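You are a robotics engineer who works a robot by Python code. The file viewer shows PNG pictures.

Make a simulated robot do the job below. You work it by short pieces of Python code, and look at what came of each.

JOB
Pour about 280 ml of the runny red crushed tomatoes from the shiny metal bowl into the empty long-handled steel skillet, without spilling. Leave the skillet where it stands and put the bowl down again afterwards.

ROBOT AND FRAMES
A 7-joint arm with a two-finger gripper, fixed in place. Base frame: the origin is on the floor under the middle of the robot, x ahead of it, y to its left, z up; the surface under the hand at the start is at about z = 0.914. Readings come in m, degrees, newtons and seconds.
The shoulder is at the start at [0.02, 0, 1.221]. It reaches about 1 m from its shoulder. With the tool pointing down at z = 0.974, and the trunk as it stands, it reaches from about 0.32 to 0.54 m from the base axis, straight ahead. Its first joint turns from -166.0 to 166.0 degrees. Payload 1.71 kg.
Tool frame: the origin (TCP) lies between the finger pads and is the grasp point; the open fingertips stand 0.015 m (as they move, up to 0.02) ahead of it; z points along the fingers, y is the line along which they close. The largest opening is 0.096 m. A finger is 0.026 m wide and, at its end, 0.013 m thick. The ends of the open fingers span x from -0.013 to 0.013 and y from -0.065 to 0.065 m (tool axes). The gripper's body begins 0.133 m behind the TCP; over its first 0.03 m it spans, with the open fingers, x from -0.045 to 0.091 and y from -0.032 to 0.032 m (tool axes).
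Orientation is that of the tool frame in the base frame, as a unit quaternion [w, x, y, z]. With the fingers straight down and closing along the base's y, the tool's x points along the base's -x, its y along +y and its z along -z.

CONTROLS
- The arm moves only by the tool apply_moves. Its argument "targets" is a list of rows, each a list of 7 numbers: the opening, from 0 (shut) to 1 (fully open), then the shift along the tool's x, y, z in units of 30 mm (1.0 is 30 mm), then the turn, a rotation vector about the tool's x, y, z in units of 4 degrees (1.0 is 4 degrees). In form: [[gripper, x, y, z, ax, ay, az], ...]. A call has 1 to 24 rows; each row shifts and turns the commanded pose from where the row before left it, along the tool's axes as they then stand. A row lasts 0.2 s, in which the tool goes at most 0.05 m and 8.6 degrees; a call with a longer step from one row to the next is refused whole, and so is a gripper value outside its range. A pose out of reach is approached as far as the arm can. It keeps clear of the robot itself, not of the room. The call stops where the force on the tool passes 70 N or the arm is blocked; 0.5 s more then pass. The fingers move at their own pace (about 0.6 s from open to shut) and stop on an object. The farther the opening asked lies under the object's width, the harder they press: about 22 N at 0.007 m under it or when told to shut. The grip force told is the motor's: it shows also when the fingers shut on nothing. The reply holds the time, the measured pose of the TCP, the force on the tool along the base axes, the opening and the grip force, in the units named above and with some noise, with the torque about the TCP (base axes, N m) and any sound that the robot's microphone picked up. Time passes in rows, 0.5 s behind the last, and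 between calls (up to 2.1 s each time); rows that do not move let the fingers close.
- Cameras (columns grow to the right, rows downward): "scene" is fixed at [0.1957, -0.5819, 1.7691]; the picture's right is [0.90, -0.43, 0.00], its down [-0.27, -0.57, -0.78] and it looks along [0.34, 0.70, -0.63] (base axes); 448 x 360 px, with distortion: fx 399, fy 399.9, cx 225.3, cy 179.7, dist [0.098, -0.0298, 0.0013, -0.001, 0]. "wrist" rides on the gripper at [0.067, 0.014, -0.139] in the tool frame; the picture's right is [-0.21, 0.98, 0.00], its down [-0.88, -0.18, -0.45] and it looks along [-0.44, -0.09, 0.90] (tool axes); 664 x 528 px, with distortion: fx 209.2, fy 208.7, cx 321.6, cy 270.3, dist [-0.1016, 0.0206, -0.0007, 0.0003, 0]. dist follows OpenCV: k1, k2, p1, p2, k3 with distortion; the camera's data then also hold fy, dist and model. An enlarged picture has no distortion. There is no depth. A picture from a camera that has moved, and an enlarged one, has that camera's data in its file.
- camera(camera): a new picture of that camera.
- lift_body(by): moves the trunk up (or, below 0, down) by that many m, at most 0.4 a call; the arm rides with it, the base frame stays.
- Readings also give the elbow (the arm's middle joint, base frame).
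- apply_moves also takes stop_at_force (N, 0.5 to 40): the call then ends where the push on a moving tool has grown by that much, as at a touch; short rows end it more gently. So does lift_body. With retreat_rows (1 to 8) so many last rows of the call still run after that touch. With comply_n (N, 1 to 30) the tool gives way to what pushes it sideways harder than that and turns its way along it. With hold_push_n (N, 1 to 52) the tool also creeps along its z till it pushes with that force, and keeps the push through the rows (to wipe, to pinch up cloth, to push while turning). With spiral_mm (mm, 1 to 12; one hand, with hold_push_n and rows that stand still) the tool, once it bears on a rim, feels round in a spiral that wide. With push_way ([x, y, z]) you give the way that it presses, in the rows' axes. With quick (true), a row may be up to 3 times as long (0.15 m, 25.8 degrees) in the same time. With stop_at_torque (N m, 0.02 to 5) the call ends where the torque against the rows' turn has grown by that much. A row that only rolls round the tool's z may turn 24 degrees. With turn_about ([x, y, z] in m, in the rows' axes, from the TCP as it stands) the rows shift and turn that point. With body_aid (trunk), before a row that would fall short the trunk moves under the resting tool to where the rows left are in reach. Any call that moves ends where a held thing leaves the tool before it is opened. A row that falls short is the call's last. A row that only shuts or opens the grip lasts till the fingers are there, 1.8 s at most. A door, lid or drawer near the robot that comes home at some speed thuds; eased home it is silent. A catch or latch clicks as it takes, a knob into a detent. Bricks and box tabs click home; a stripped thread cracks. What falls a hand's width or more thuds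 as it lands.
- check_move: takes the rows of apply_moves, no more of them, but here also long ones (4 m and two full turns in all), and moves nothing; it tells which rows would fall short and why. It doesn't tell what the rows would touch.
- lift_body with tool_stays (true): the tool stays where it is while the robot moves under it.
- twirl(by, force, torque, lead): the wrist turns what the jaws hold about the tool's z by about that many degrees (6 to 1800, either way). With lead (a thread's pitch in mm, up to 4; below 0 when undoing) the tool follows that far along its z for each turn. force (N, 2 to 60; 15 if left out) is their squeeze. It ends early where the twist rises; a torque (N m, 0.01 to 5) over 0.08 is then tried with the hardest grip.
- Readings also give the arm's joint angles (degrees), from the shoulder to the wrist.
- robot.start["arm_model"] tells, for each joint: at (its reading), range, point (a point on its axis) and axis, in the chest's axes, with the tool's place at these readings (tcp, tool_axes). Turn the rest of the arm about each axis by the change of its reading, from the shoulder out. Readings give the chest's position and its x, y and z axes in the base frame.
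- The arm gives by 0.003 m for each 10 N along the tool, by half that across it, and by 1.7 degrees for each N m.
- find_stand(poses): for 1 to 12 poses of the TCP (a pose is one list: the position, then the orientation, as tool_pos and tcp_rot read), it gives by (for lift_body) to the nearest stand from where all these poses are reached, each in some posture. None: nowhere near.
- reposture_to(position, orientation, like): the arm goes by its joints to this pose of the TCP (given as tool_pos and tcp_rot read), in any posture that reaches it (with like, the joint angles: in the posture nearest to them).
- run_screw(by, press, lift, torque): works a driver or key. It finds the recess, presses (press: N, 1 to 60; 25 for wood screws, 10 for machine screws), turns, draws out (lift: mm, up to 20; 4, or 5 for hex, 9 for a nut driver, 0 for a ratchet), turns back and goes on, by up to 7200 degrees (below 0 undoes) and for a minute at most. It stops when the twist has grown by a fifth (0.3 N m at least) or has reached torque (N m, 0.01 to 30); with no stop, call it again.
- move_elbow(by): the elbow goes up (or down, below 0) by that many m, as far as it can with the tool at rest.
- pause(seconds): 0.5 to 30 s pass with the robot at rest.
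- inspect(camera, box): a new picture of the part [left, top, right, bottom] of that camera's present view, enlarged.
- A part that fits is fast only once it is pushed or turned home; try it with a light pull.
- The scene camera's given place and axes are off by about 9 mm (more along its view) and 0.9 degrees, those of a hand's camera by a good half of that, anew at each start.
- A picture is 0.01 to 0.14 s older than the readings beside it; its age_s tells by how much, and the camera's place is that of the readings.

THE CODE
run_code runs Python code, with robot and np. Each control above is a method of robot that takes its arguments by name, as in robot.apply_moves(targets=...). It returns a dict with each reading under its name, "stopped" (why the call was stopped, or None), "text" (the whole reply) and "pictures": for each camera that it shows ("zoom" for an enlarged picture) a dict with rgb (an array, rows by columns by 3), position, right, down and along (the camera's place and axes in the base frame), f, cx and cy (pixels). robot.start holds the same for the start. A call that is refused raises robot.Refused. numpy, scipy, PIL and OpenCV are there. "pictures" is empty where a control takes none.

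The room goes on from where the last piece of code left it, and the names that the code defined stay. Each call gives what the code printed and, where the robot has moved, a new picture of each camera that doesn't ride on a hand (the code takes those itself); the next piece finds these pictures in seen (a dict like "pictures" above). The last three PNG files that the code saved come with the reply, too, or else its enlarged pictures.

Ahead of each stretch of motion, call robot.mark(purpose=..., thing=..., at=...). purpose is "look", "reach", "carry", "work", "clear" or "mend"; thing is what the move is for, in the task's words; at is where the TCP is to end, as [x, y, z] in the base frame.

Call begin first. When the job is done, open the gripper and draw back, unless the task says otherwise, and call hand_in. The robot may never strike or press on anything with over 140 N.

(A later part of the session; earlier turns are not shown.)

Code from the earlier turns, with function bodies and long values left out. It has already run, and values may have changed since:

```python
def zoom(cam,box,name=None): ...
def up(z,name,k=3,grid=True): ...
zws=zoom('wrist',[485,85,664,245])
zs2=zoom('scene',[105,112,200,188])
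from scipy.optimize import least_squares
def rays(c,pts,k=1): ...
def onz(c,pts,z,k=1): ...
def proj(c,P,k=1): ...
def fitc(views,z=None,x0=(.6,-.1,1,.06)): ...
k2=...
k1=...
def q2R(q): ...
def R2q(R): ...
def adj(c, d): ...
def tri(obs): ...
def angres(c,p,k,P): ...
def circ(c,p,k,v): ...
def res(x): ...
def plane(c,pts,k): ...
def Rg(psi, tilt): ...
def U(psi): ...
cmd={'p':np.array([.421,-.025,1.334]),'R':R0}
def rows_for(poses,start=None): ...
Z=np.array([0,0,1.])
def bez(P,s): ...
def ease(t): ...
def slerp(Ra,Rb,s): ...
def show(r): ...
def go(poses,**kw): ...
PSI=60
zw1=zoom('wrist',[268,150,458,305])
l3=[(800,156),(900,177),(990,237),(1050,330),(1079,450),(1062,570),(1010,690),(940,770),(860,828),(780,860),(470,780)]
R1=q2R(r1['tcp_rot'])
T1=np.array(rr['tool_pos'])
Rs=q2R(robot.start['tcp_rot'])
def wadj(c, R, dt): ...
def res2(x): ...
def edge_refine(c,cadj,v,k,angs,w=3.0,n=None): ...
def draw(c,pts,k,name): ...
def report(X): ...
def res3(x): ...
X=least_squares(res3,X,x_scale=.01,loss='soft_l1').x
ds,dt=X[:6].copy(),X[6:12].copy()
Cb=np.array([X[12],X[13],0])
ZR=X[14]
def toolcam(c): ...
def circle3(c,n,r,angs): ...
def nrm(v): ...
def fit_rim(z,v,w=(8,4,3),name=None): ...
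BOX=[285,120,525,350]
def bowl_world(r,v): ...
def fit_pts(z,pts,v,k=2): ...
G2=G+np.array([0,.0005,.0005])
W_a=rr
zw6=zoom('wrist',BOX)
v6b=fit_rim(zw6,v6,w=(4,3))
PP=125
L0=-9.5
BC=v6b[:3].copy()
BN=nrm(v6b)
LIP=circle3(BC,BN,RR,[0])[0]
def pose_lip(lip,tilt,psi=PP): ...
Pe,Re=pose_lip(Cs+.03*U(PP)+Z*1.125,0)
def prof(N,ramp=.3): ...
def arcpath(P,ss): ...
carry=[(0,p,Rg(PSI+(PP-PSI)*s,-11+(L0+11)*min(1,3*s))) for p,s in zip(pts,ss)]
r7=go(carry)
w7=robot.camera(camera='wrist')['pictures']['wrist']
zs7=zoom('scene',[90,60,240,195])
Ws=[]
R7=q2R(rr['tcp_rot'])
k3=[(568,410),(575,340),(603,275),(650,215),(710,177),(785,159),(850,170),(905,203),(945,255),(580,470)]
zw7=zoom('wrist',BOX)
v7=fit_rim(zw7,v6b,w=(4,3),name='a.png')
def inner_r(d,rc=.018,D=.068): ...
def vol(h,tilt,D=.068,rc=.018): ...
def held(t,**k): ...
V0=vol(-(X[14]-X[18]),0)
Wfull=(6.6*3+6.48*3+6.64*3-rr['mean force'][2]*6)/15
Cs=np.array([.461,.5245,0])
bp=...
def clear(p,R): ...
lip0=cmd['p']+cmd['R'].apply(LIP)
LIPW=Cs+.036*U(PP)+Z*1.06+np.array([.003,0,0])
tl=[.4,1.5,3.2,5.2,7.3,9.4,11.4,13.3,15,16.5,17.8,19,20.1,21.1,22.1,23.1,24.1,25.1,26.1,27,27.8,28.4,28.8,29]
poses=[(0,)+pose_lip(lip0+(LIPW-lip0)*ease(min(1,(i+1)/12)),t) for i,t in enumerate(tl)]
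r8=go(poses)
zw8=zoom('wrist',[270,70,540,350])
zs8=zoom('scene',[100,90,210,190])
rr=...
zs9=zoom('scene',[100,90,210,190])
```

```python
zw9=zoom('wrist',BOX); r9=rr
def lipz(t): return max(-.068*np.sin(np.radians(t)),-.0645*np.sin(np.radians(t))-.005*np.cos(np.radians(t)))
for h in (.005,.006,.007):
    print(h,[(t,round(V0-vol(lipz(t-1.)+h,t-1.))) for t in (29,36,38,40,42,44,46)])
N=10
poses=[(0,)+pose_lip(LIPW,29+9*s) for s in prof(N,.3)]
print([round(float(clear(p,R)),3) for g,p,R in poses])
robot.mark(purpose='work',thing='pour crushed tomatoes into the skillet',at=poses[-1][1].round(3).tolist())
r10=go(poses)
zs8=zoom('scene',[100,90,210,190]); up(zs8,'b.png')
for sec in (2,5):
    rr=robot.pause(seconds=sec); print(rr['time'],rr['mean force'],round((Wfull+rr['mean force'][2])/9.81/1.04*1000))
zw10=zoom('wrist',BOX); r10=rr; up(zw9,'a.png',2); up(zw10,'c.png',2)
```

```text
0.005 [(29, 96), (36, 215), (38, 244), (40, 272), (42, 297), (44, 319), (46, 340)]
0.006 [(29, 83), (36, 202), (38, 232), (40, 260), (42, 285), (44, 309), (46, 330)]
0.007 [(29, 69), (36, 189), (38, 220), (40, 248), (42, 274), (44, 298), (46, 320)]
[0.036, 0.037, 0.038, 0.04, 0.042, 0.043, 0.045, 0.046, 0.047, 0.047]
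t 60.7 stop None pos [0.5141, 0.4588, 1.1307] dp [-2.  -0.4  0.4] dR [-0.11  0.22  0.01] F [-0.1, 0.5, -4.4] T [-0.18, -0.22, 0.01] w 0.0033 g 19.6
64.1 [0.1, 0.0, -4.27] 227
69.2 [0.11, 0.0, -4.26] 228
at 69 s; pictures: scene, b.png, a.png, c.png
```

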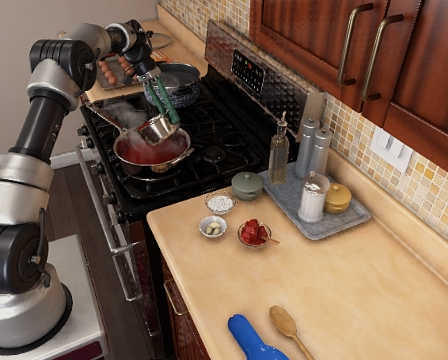

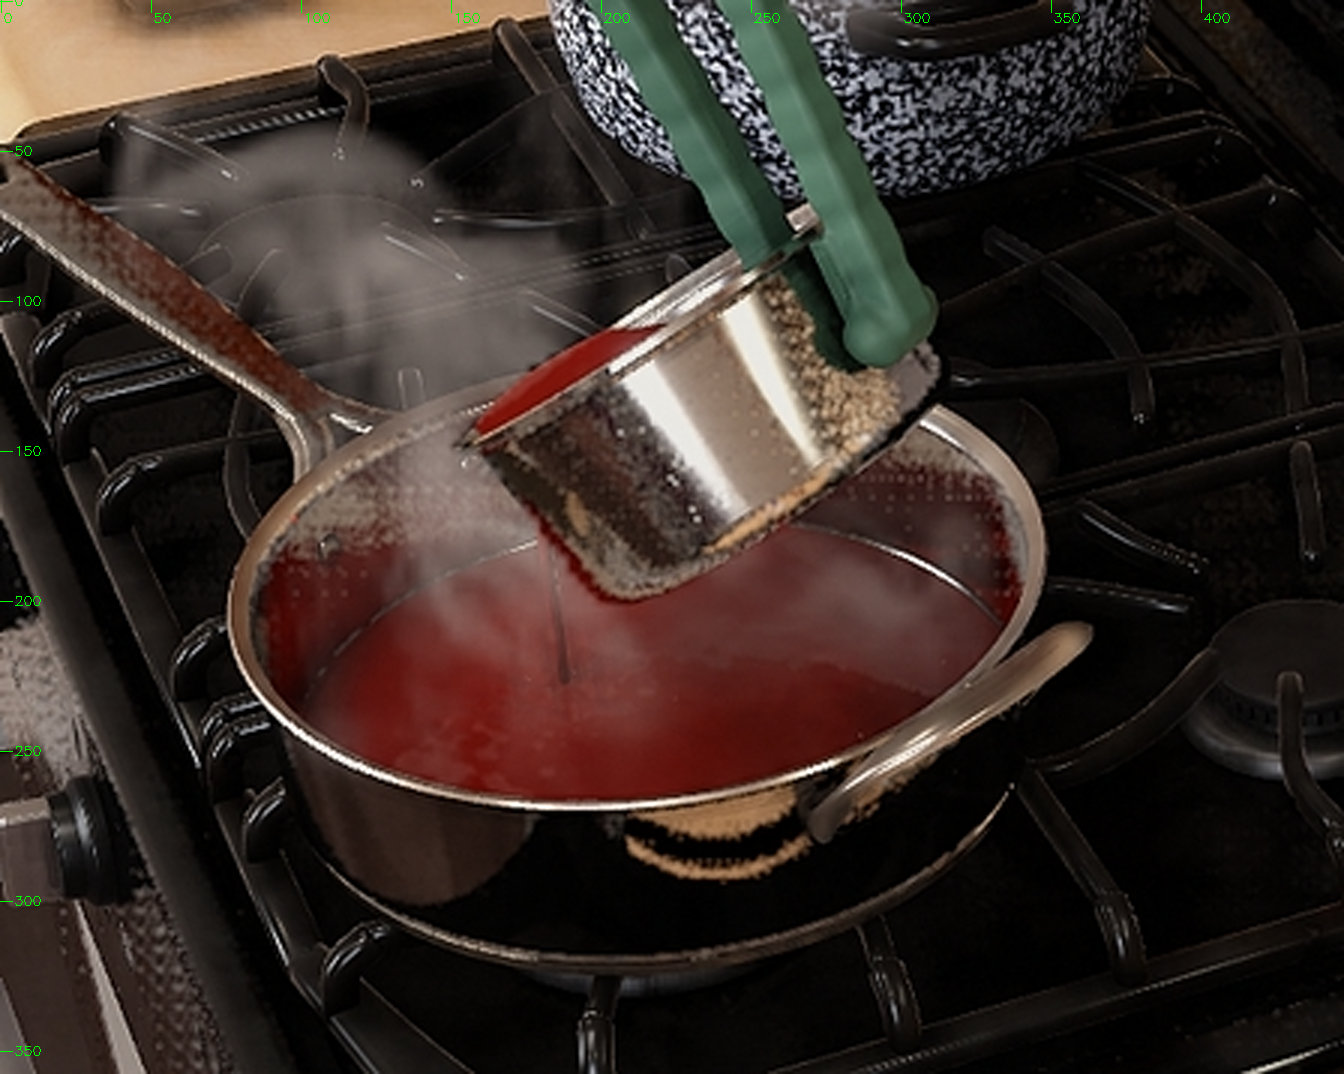

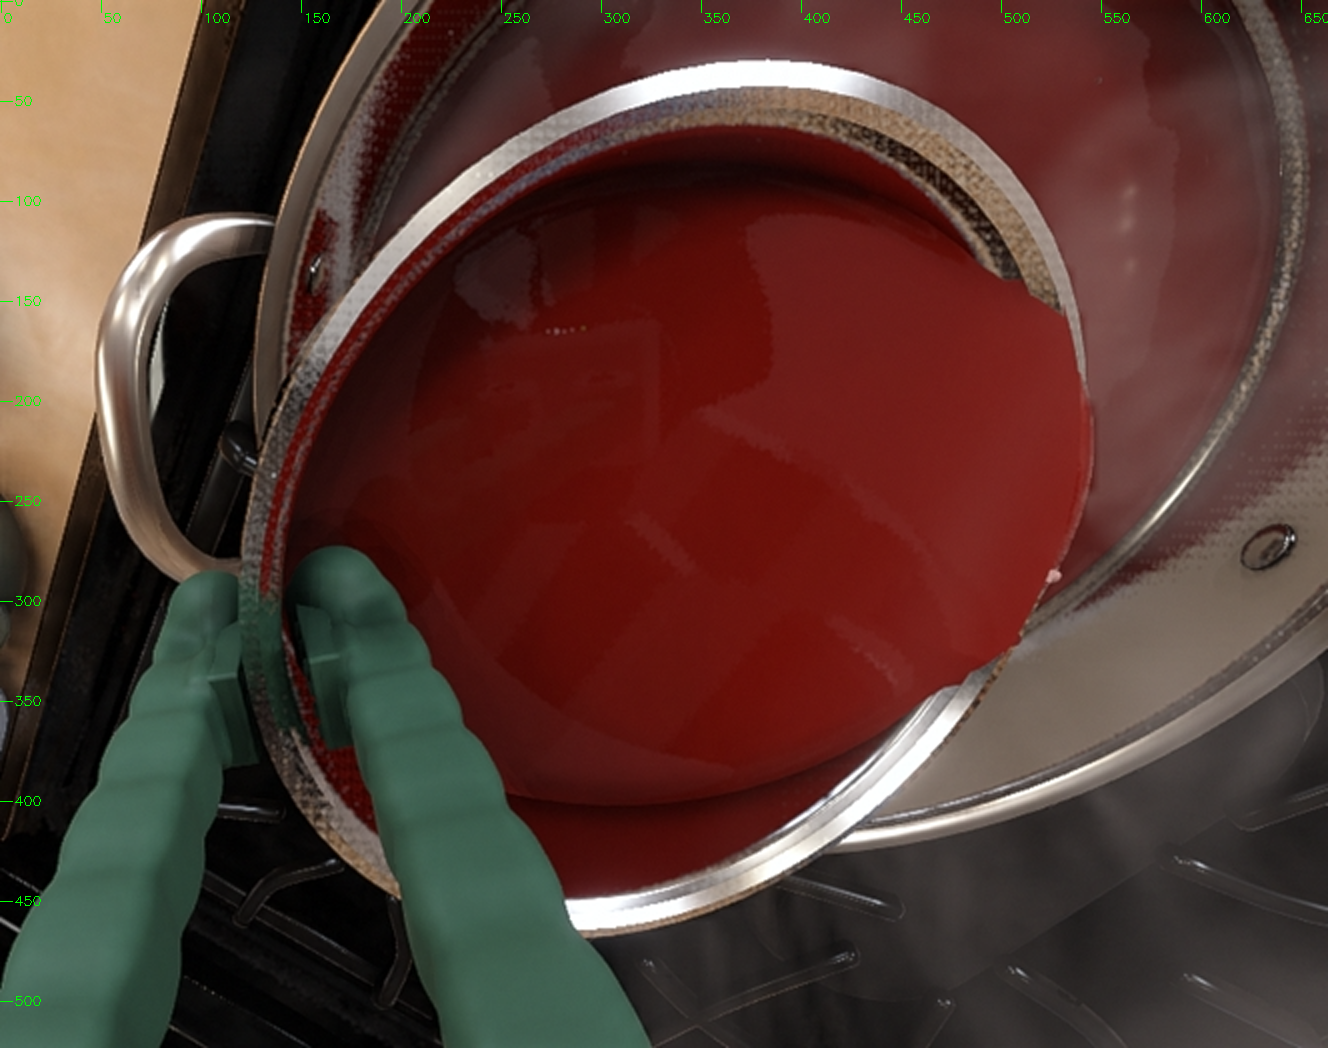

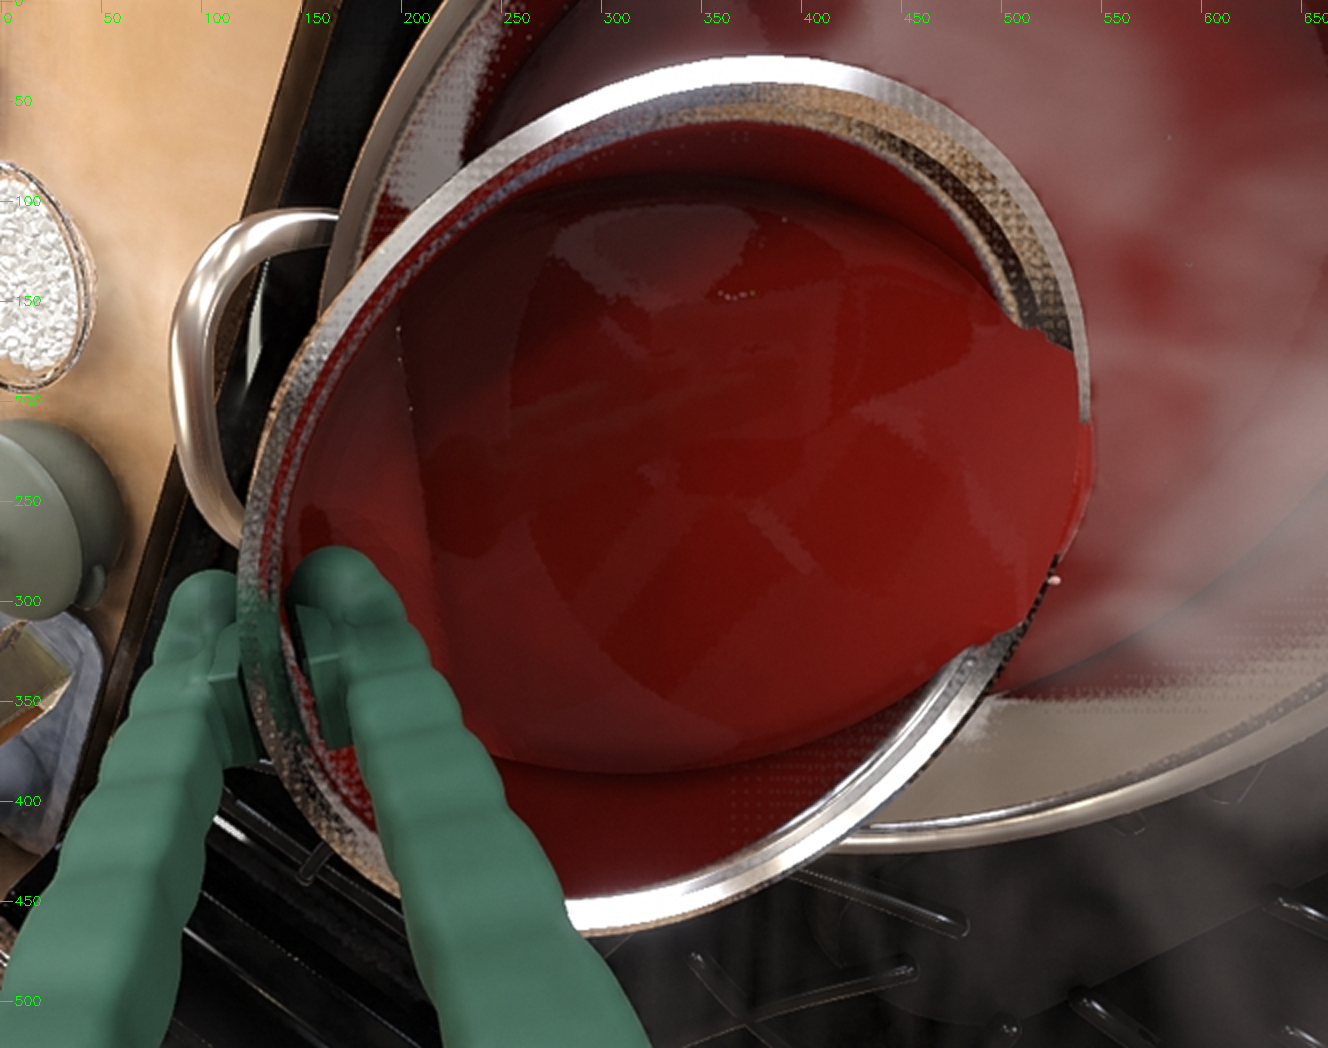

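```python
def level(z,r,pts,v):
    c=toolcam(z); d=rays(c,pts,2); n=nrm(v); up_=q2R(r['tcp_rot']).inv().apply(Z); hs=[]
    for dd in d:
        t=np.arange(.3,.09,-.0001); Q=c['position']+t[:,None]*dd-v[:3]; dep=-Q@n; rad=np.linalg.norm(Q+dep[:,None]*n,axis=1)
        ok=(dep>0)&(dep<.068)&(rad<inner_r(np.clip(dep,0,.068)))
        j=np.argmax(ok); hs.append(Q[j]@up_)
    tilt=np.degrees(np.arccos(n@up_)); h=np.median(hs)
    print('tilt %.1f'%tilt,'h',(np.array(hs)*1000).round(1),'head',round(h-lipz(tilt),4),'vol',round(vol(h,tilt)),'out',round(V0-vol(h,tilt)))
v10=fit_rim(zw10,v6b,w=(4,3)); v9=fit_rim(zw9,v6b,w=(4,3))
level(zw10,r10,[(500,750),(560,766),(640,772),(740,762),(840,728),(930,677),(690,171),(780,186),(880,222),(960,270)],v10)
level(zw9,r9,[(520,794),(580,802),(650,804),(740,790),(830,756),(900,713),(700,162),(800,174),(880,202),(950,242)],v9)
level(zw6,W_a,[(550,837),(640,822),(730,773),(810,695),(875,590),(908,490),(912,390),(885,290),(820,207),(740,168),(660,160)],v6b)
```

```text
rim centre [ 0.0054  0.0664 -0.007 ] tilt [8.48 0.41] n 61 med 0.45 near rim [ 0.0053 -0.0052 -0.0177]
rim centre [ 0.0049  0.0665 -0.0065] tilt [8.49 0.42] n 62 med 0.38 near rim [ 0.0049 -0.0051 -0.0172]
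tilt 36.8 h [-38.  -37.3 -36.6 -36.2 -36.8 -37.  -37.3 -38.3 -37.9 -36.6] head 0.0036 vol 287 out 259
tilt 27.9 h [-26.9 -27.  -26.4 -26.5 -27.2 -28.  -27.9 -27.5 -27.4 -26.9] head 0.0048 vol 447 out 99
tilt 2.1 h [-22.1 -20.5 -20.8 -21.8 -22.2 -21.7 -21.5 -21.  -20.1 -20.5 -23. ] head -0.0191 vol 559 out -13
at 69 s; pictures: none, as the robot has not moved
```

```python
def hitwall(z,pts,v,dr=0):
    c=toolcam(z); d=rays(c,pts,2); n=nrm(v); out=[]
    for dd in d:
        t=np.arange(.3,.09,-.00005); Q=c['position']+t[:,None]*dd-v[:3]; dep=-Q@n; rad=np.linalg.norm(Q+dep[:,None]*n,axis=1)
        ok=(dep>0)&(dep<.068)&(rad<inner_r(np.clip(dep,0,.068))+dr)
        out.append(Q[np.argmax(ok)])
    return np.array(out)
def table(z,r,pts,v):
    R=q2R(r['tcp_rot']); u=R.apply([0,1,0]); u[2]=0; u/=np.linalg.norm(u); B=np.array([u,np.cross(Z,u),Z])
    Q=hitwall(z,pts,v); W=R.apply(Q)@B.T
    print(np.c_[W*1000,-Q@nrm(v)*1000].round(1))
table(zw10,r10,[(500,750),(560,766),(640,772),(740,762),(840,728),(930,677),(965,652),(1020,622),(1070,349),(1020,326),(960,270),(880,222),(780,186),(690,171),(398,330),(411,408),(425,500),(438,620)],v10)
table(zw9,r9,[(520,794),(580,802),(650,804),(740,790),(830,756),(900,713),(935,690),(990,660),(1062,317),(1000,278),(950,242),(880,202),(800,174),(700,162)],v9)
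zz=zoom('wrist',[400,190,510,310]); up(zz,'a.png',2)
g=zw10['rgb'].astype(float); g=np.clip((g/[150,70,70])**.8*255,0,255).astype(np.uint8); up({'rgb':g},'b.png',2)
```

```text
[[ -44.   -59.9  -38.    56. ]
 [ -29.   -62.6  -37.3   46.5]
 [ -10.5  -61.7  -36.6   34.8]
 [  10.1  -56.3  -36.3   22.2]
 [  27.9  -46.3  -36.8   12.2]
 [  41.4  -33.8  -37.     4.5]
 [  46.1  -28.8  -38.     2.4]
 [  89.5 -103.5 -215.   117.2]
 [  99.8  -22.1 -269.5  155.8]
 [  46.1   28.4  -37.6    2.9]
 [  37.5   38.2  -36.7    7.5]
 [  26.5   47.   -37.9   15.1]
 [  12.4   55.2  -38.3   23.9]
 [  -0.9   60.3  -37.3   31.2]
 [ -57.5   43.2  -40.9   67.7]
 [ -57.2   26.7  -41.7   68. ]
 [ -57.     5.4  -42.2   68. ]
 [ -57.7  -25.4  -42.2   68. ]]
[[ -31.   -61.5  -26.9   37.9]
 [ -17.6  -63.4  -27.    31.7]
 [  -2.7  -62.9  -26.4   24.1]
 [  15.2  -58.6  -26.5   15.9]
 [  31.2  -50.1  -27.2    9.1]
 [  42.3  -40.5  -28.     4.6]
 [  47.5  -35.8  -28.6    2.8]
 [ 111.7 -113.6 -187.5  112.5]
 [ 137.8  -12.4 -254.9  160.6]
 [  47.2   36.7  -28.     2.9]
 [  40.    43.2  -27.     5.4]
 [  30.5   50.6  -27.5   10.4]
 [  19.6   56.7  -27.5   15.5]
 [   5.7   61.5  -27.9   22.4]]
at 72 s; pictures: a.png, b.png
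```

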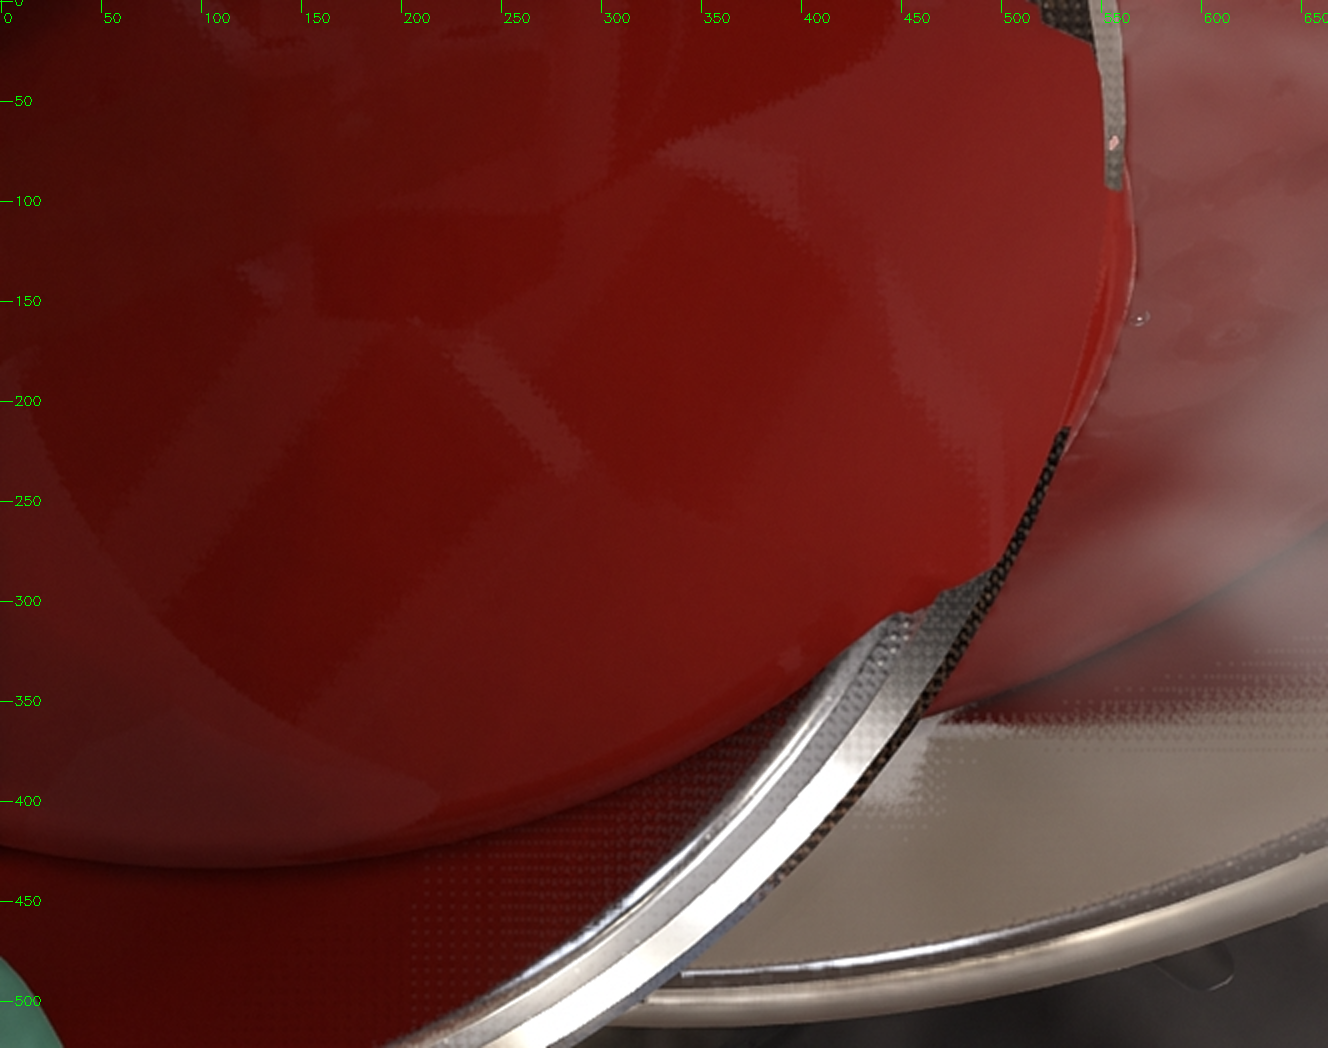

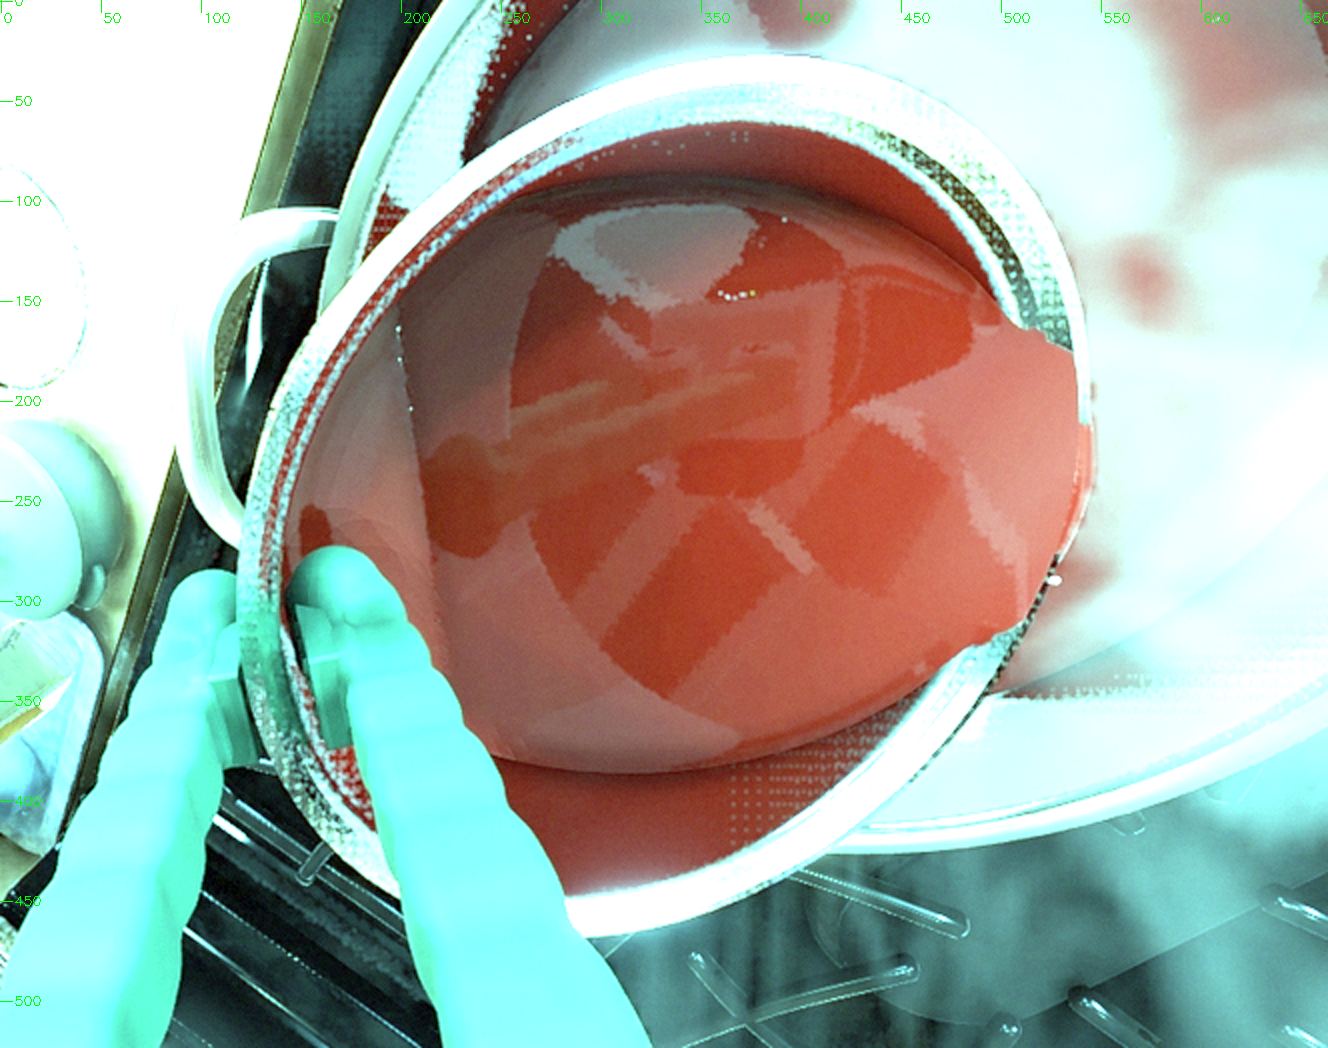

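```python
poses=[(0,)+pose_lip(LIPW,38+3.7*s) for s in prof(5,.4)]
robot.mark(purpose='work',thing='pour crushed tomatoes into the skillet',at=poses[-1][1].round(3).tolist())
r11=go(poses)
for sec in (2.5,7):
    rr=robot.pause(seconds=sec); print(rr['time'],rr['mean force'],round((Wfull+rr['mean force'][2])/9.81/1.04*1000))
zw11=zoom('wrist',BOX); r11=rr; up(zw11,'a.png',2)
zs8=zoom('scene',[100,90,210,190]); up(zs8,'b.png')
```

```text
t 73.1 stop None pos [0.5114, 0.4616, 1.1377] dp [-2.  -1.5 -0.1] dR [ 0.1   0.31 -0.07] F [-0.2, -0.5, -4.2] T [-0.14, -0.12, 0.0] w 0.0033 g 19.5
75.7 [0.06, -0.08, -3.78] 275
82.8 [-0.06, 0.08, -3.81] 272
at 84 s; pictures: scene, a.png, b.png
```

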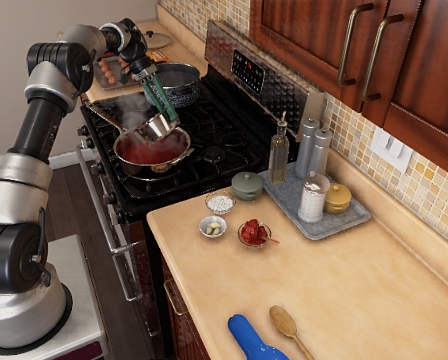

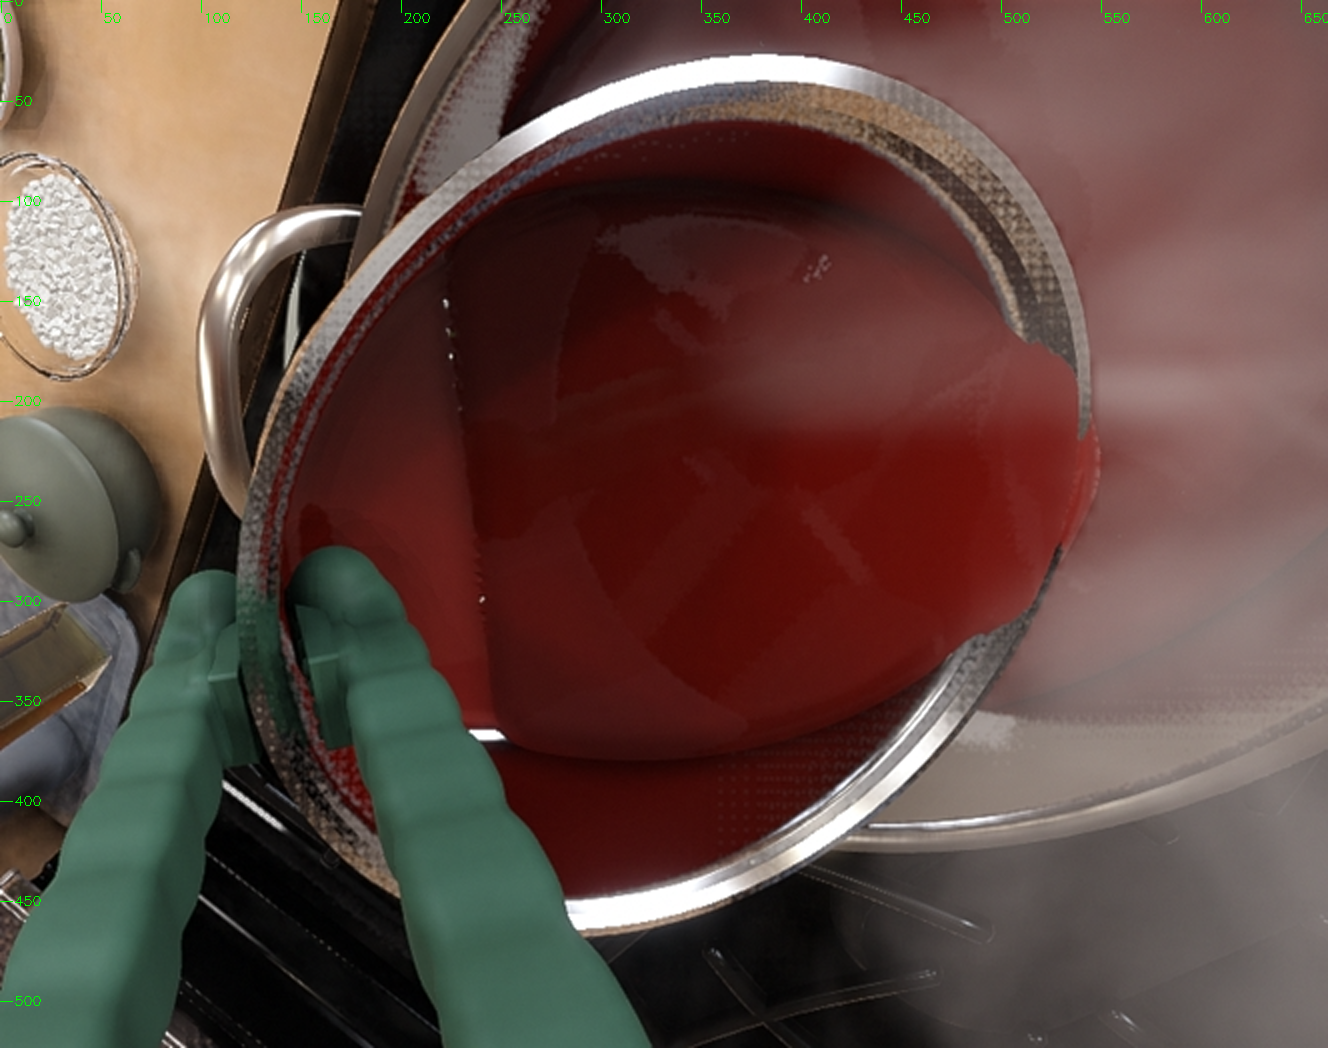

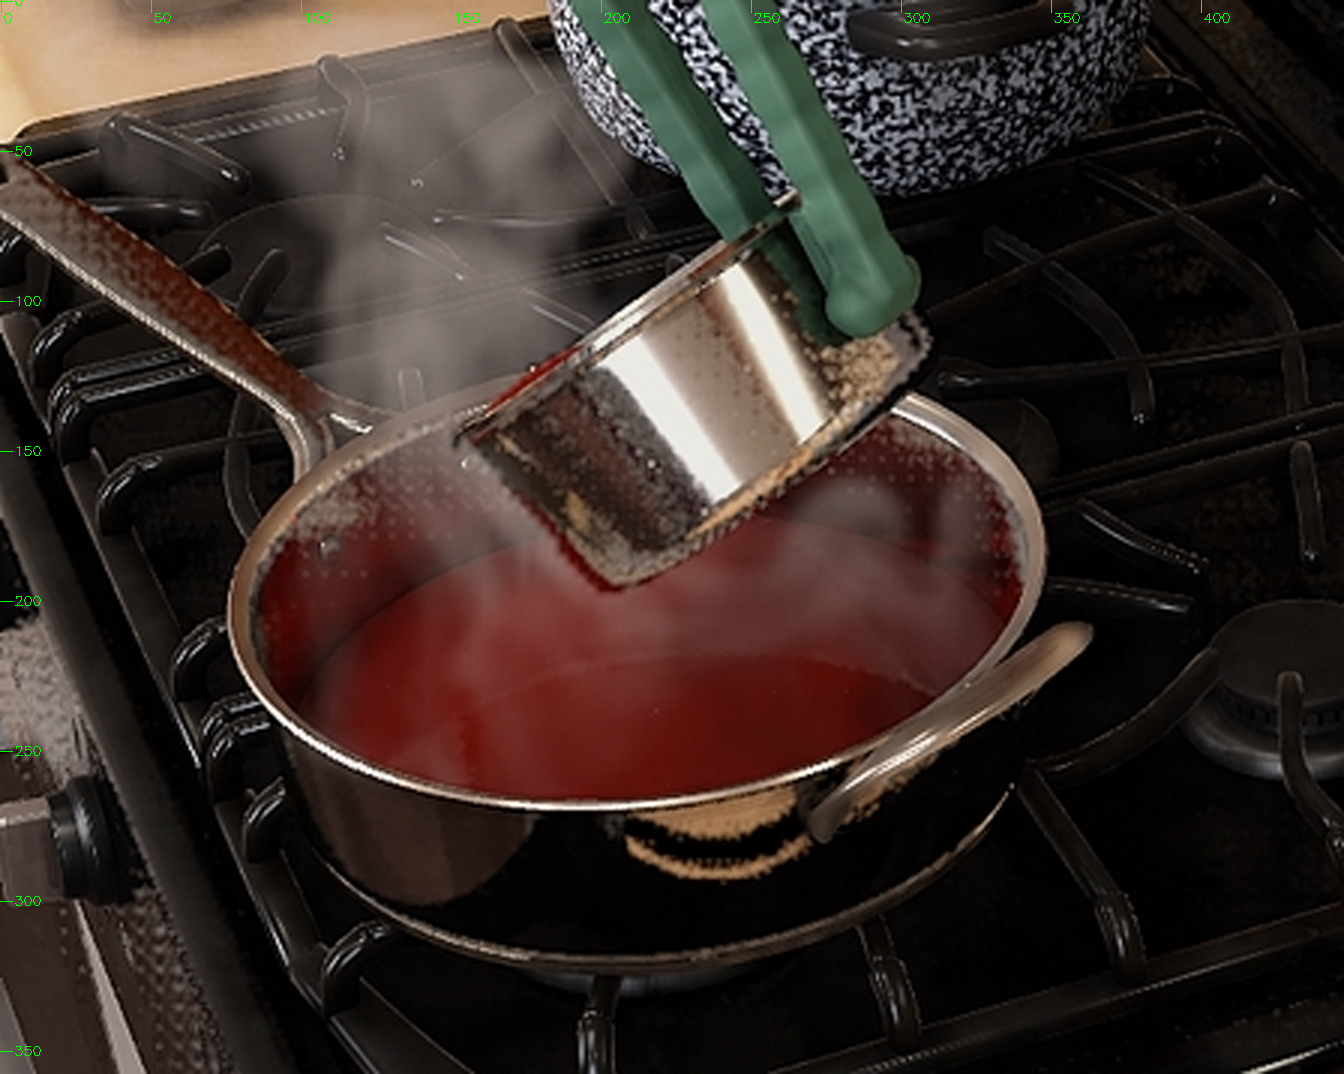

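```python
lip1=lip0+np.array([0,0,0]); ss=prof(14,.4)
poses=[(0,)+pose_lip(LIPW+(lip1-LIPW)*s**1.6,41.7+(1-41.7)*s) for s in ss]
print([round(float(clear(p,R)),3) for g,p,R in poses])
assert min(clear(p,R) for g,p,R in poses)>.015
robot.mark(purpose='work',thing='tilt the bowl back over the skillet',at=poses[-1][1].round(3).tolist())
r12=go(poses)
rr=robot.pause(seconds=5); r12=rr; print(rr['time'],rr['mean force'],round((Wfull+rr['mean force'][2])/9.81/1.04*1000))
zw12=zoom('wrist',BOX); v12=fit_rim(zw12,v10,w=(4,3),name='a.png'); bowl_world(rr,v12)
zs8=zoom('scene',[100,90,210,190]); up(zs8,'b.png')
```

```text
[0.051, 0.05, 0.049, 0.046, 0.043, 0.041, 0.039, 0.038, 0.038, 0.039, 0.041, 0.043, 0.044, 0.044]
t 87.4 stop None pos [0.5275, 0.443, 1.1081] dp [-1.7  0.6 -1.2] dR [-0.24  0.12  0.14] F [0.6, 0.7, -3.8] T [-0.17, -0.16, -0.02] w 0.0033 g 19.6
92.5 [-0.09, -0.09, -3.72] 281
rim centre [ 0.0056  0.0663 -0.0064] tilt [7.72 0.36] n 69 med 0.67 near rim [ 0.0055 -0.0055 -0.0161]
bowl centre [0.4859 0.4927 1.124 ] tilt ahead -0.7 side -0.6
at 94 s; pictures: scene, a.png, b.png
```

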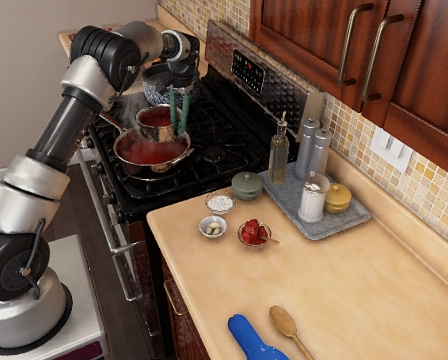

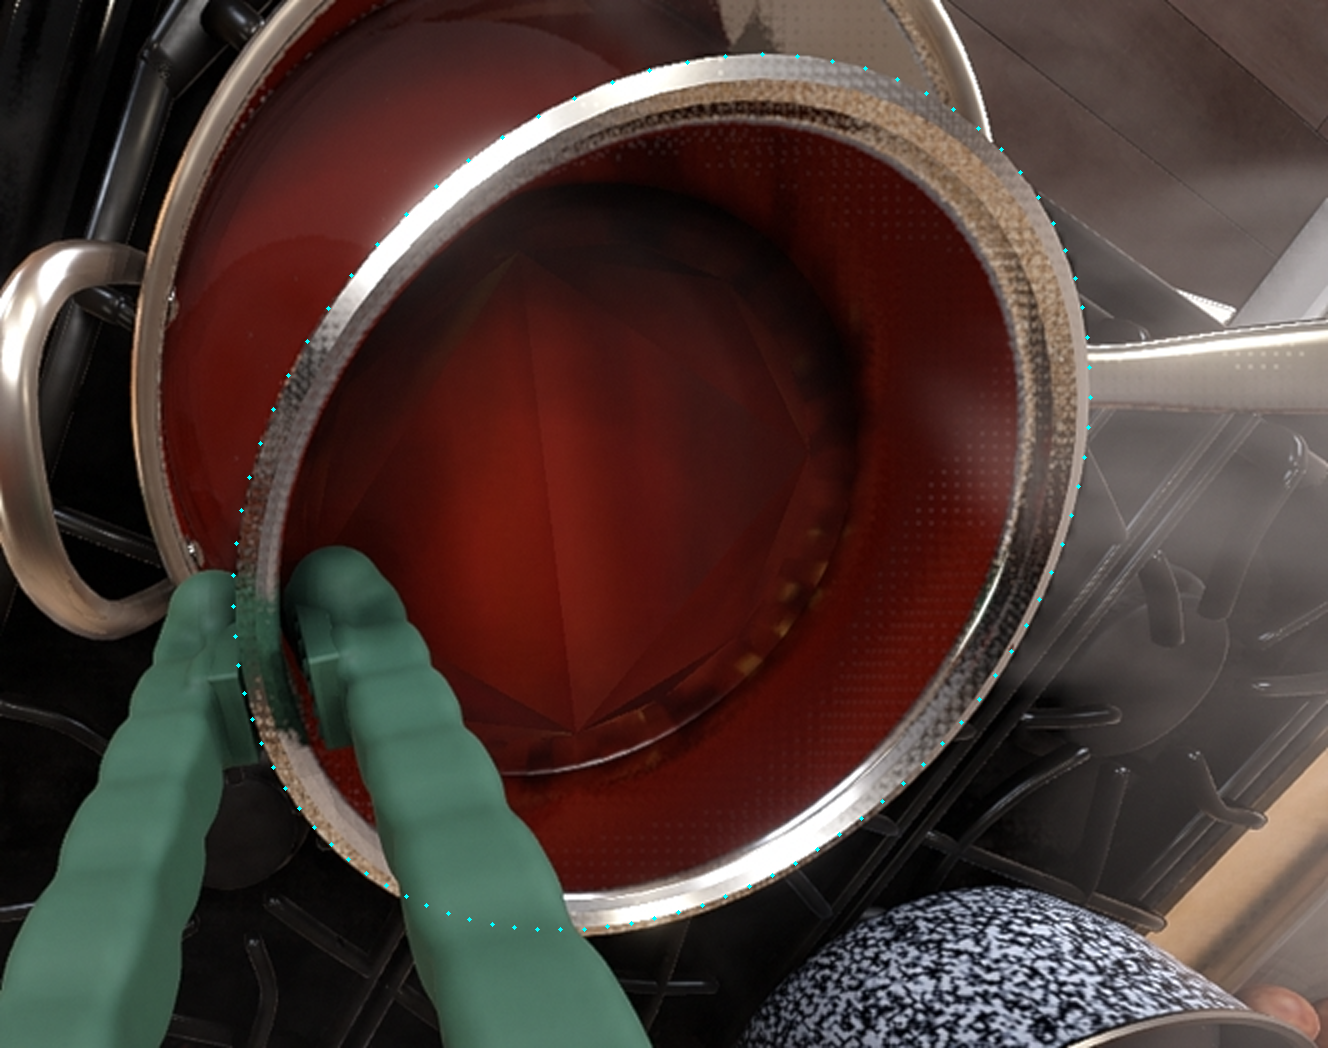

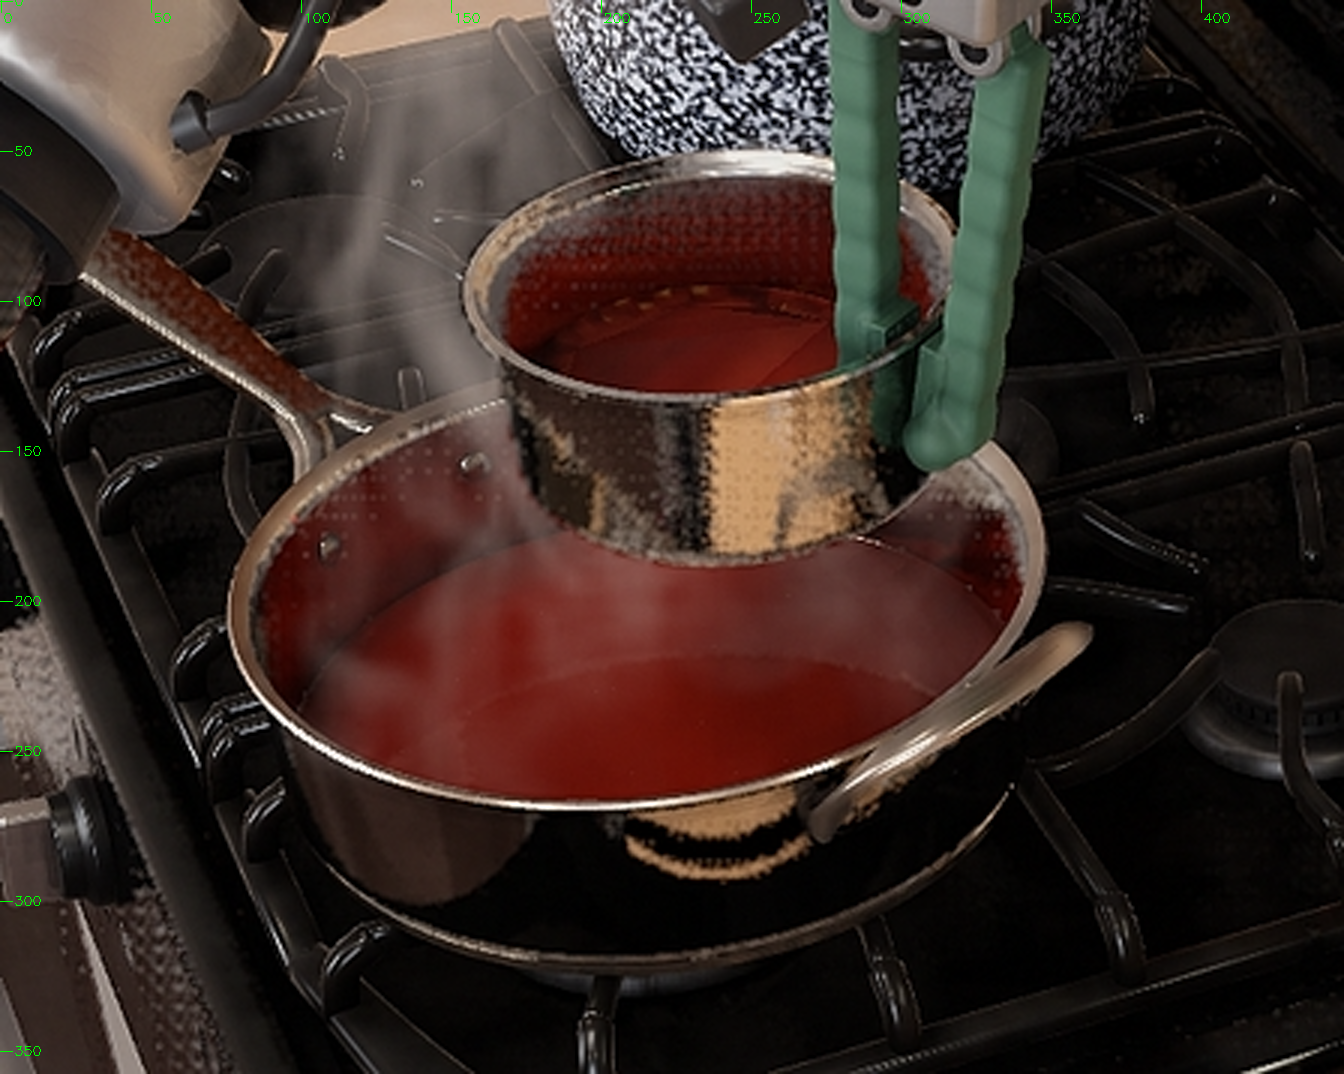

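```python
level(zw12,r12,[(510,774),(580,769),(650,746),(720,702),(780,640),(830,555),(857,450),(850,350),(800,265),(720,205),(620,183)],v12)
p0=cmd['p'].copy(); ss=prof(24,.3); LB=-8.3
Pb=G2+Z*.012
pts,L=arcpath([p0,[.53,.05,1.125],Pb+[-.06,.015,.14],Pb],ss)
back=[(0,p,Rg(PP+(PSI-PP)*s,L0+1+(LB-L0-1)*s)) for p,s in zip(pts,ss)]
rows=np.array(rows_for(back)); print(L,np.linalg.norm(rows[:,1:4],axis=1).max()*.03)
for g,p,R in back[1::2]:
    w=p-R.apply([0,0,.257]); print((p+R.apply(BC)-Z*.07).round(3),'cab',np.hypot(max(0,.669-w[0]),max(0,1.408-w[2])).round(3))
print(robot.check_move(targets=rows.tolist())['text'])
```

```text
tilt 0.9 h [-46.1 -43.2 -41.3 -40.  -39.3 -38.7 -38.1 -37.6 -39.8 -42.6 -49.3] head -0.039 vol 324 out 222
0.7514318070948312 0.04472755001641946
[0.488 0.488 1.056] cab 0.126
[0.491 0.456 1.057] cab 0.127
[0.499 0.39  1.059] cab 0.128
[0.512 0.306 1.06 ] cab 0.127
[0.529 0.22  1.06 ] cab 0.123
[0.55  0.133 1.056] cab 0.118
[0.576 0.046 1.046] cab 0.111
[ 0.608 -0.039  1.029] cab 0.106
[ 0.646 -0.116  0.996] cab 0.117
[ 0.682 -0.161  0.949] cab 0.153
[ 0.699 -0.171  0.92 ] cab 0.18
[ 0.702 -0.172  0.915] cab 0.185
every row is in reach
at 96 s; pictures: scene
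```

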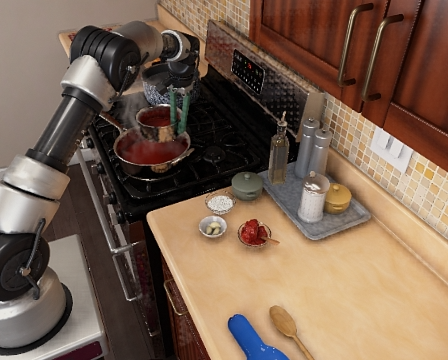

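```python
def fit_level(z,pts,v,upv):
    c=toolcam(z); d=rays(c,pts,2); n=nrm(v)
    def rs(p):
        cc=v[:3]-n*p[0]; t=((cc-c['position'])@upv)/(d@upv); return (np.linalg.norm(c['position']+d*t[:,None]-cc,axis=1)-p[1])*1000
    s=least_squares(rs,[.03,.06],x_scale=.01); print('depth,radius',s.x.round(4),s.fun.round(1)); return s.x
u12=q2R(r12['tcp_rot']).inv().apply(Z)
fit_level(zw12,[(510,774),(580,769),(650,746),(720,702),(780,640),(830,555),(857,450),(850,350),(800,265),(720,205),(620,183)],v12,u12)
fit_level(zw12,[(519,254),(575,735),(812,450)],v12,u12)
n=R1.inv().apply(Z); v1=np.r_[R1.inv().apply(Cb+Z*ZR-T1),np.arcsin(n[1]),-np.arcsin(n[0])]
fit_level(zw1,l3,v1,n); fit_level(zw1,[(722,226),(760,825),(1031,490),(450,625)],v1,n)
g=zw12['rgb'].astype(float); g=np.clip((g/[140,70,70])**.6*255,0,255).astype(np.uint8); up({'rgb':g},'b.png',2)
zs13=zoom('scene',[130,98,185,145]); g=zs13['rgb'].astype(float); up({'rgb':np.clip((g/200)**.7*255,0,255).astype(np.uint8)},'a.png')
```

```text
depth,radius [0.0377 0.0615] [-3.3 -2.3 -1.1 -0.2  0.4  1.1  1.7  2.1  0.9  0.4  0.2]
depth,radius [0.0398 0.0529] [ 0.1 -1.9  1.8]
depth,radius [0.0232 0.0638] [ 0.4  0.3  0.1 -0.4  0.1 -0.2  0.5  0.1  0.  -0.5 -0.4]
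depth,radius [0.0238 0.0548] [ 0.2 -0.2  0.1 -0.1]
at 99 s; pictures: b.png, a.png
```

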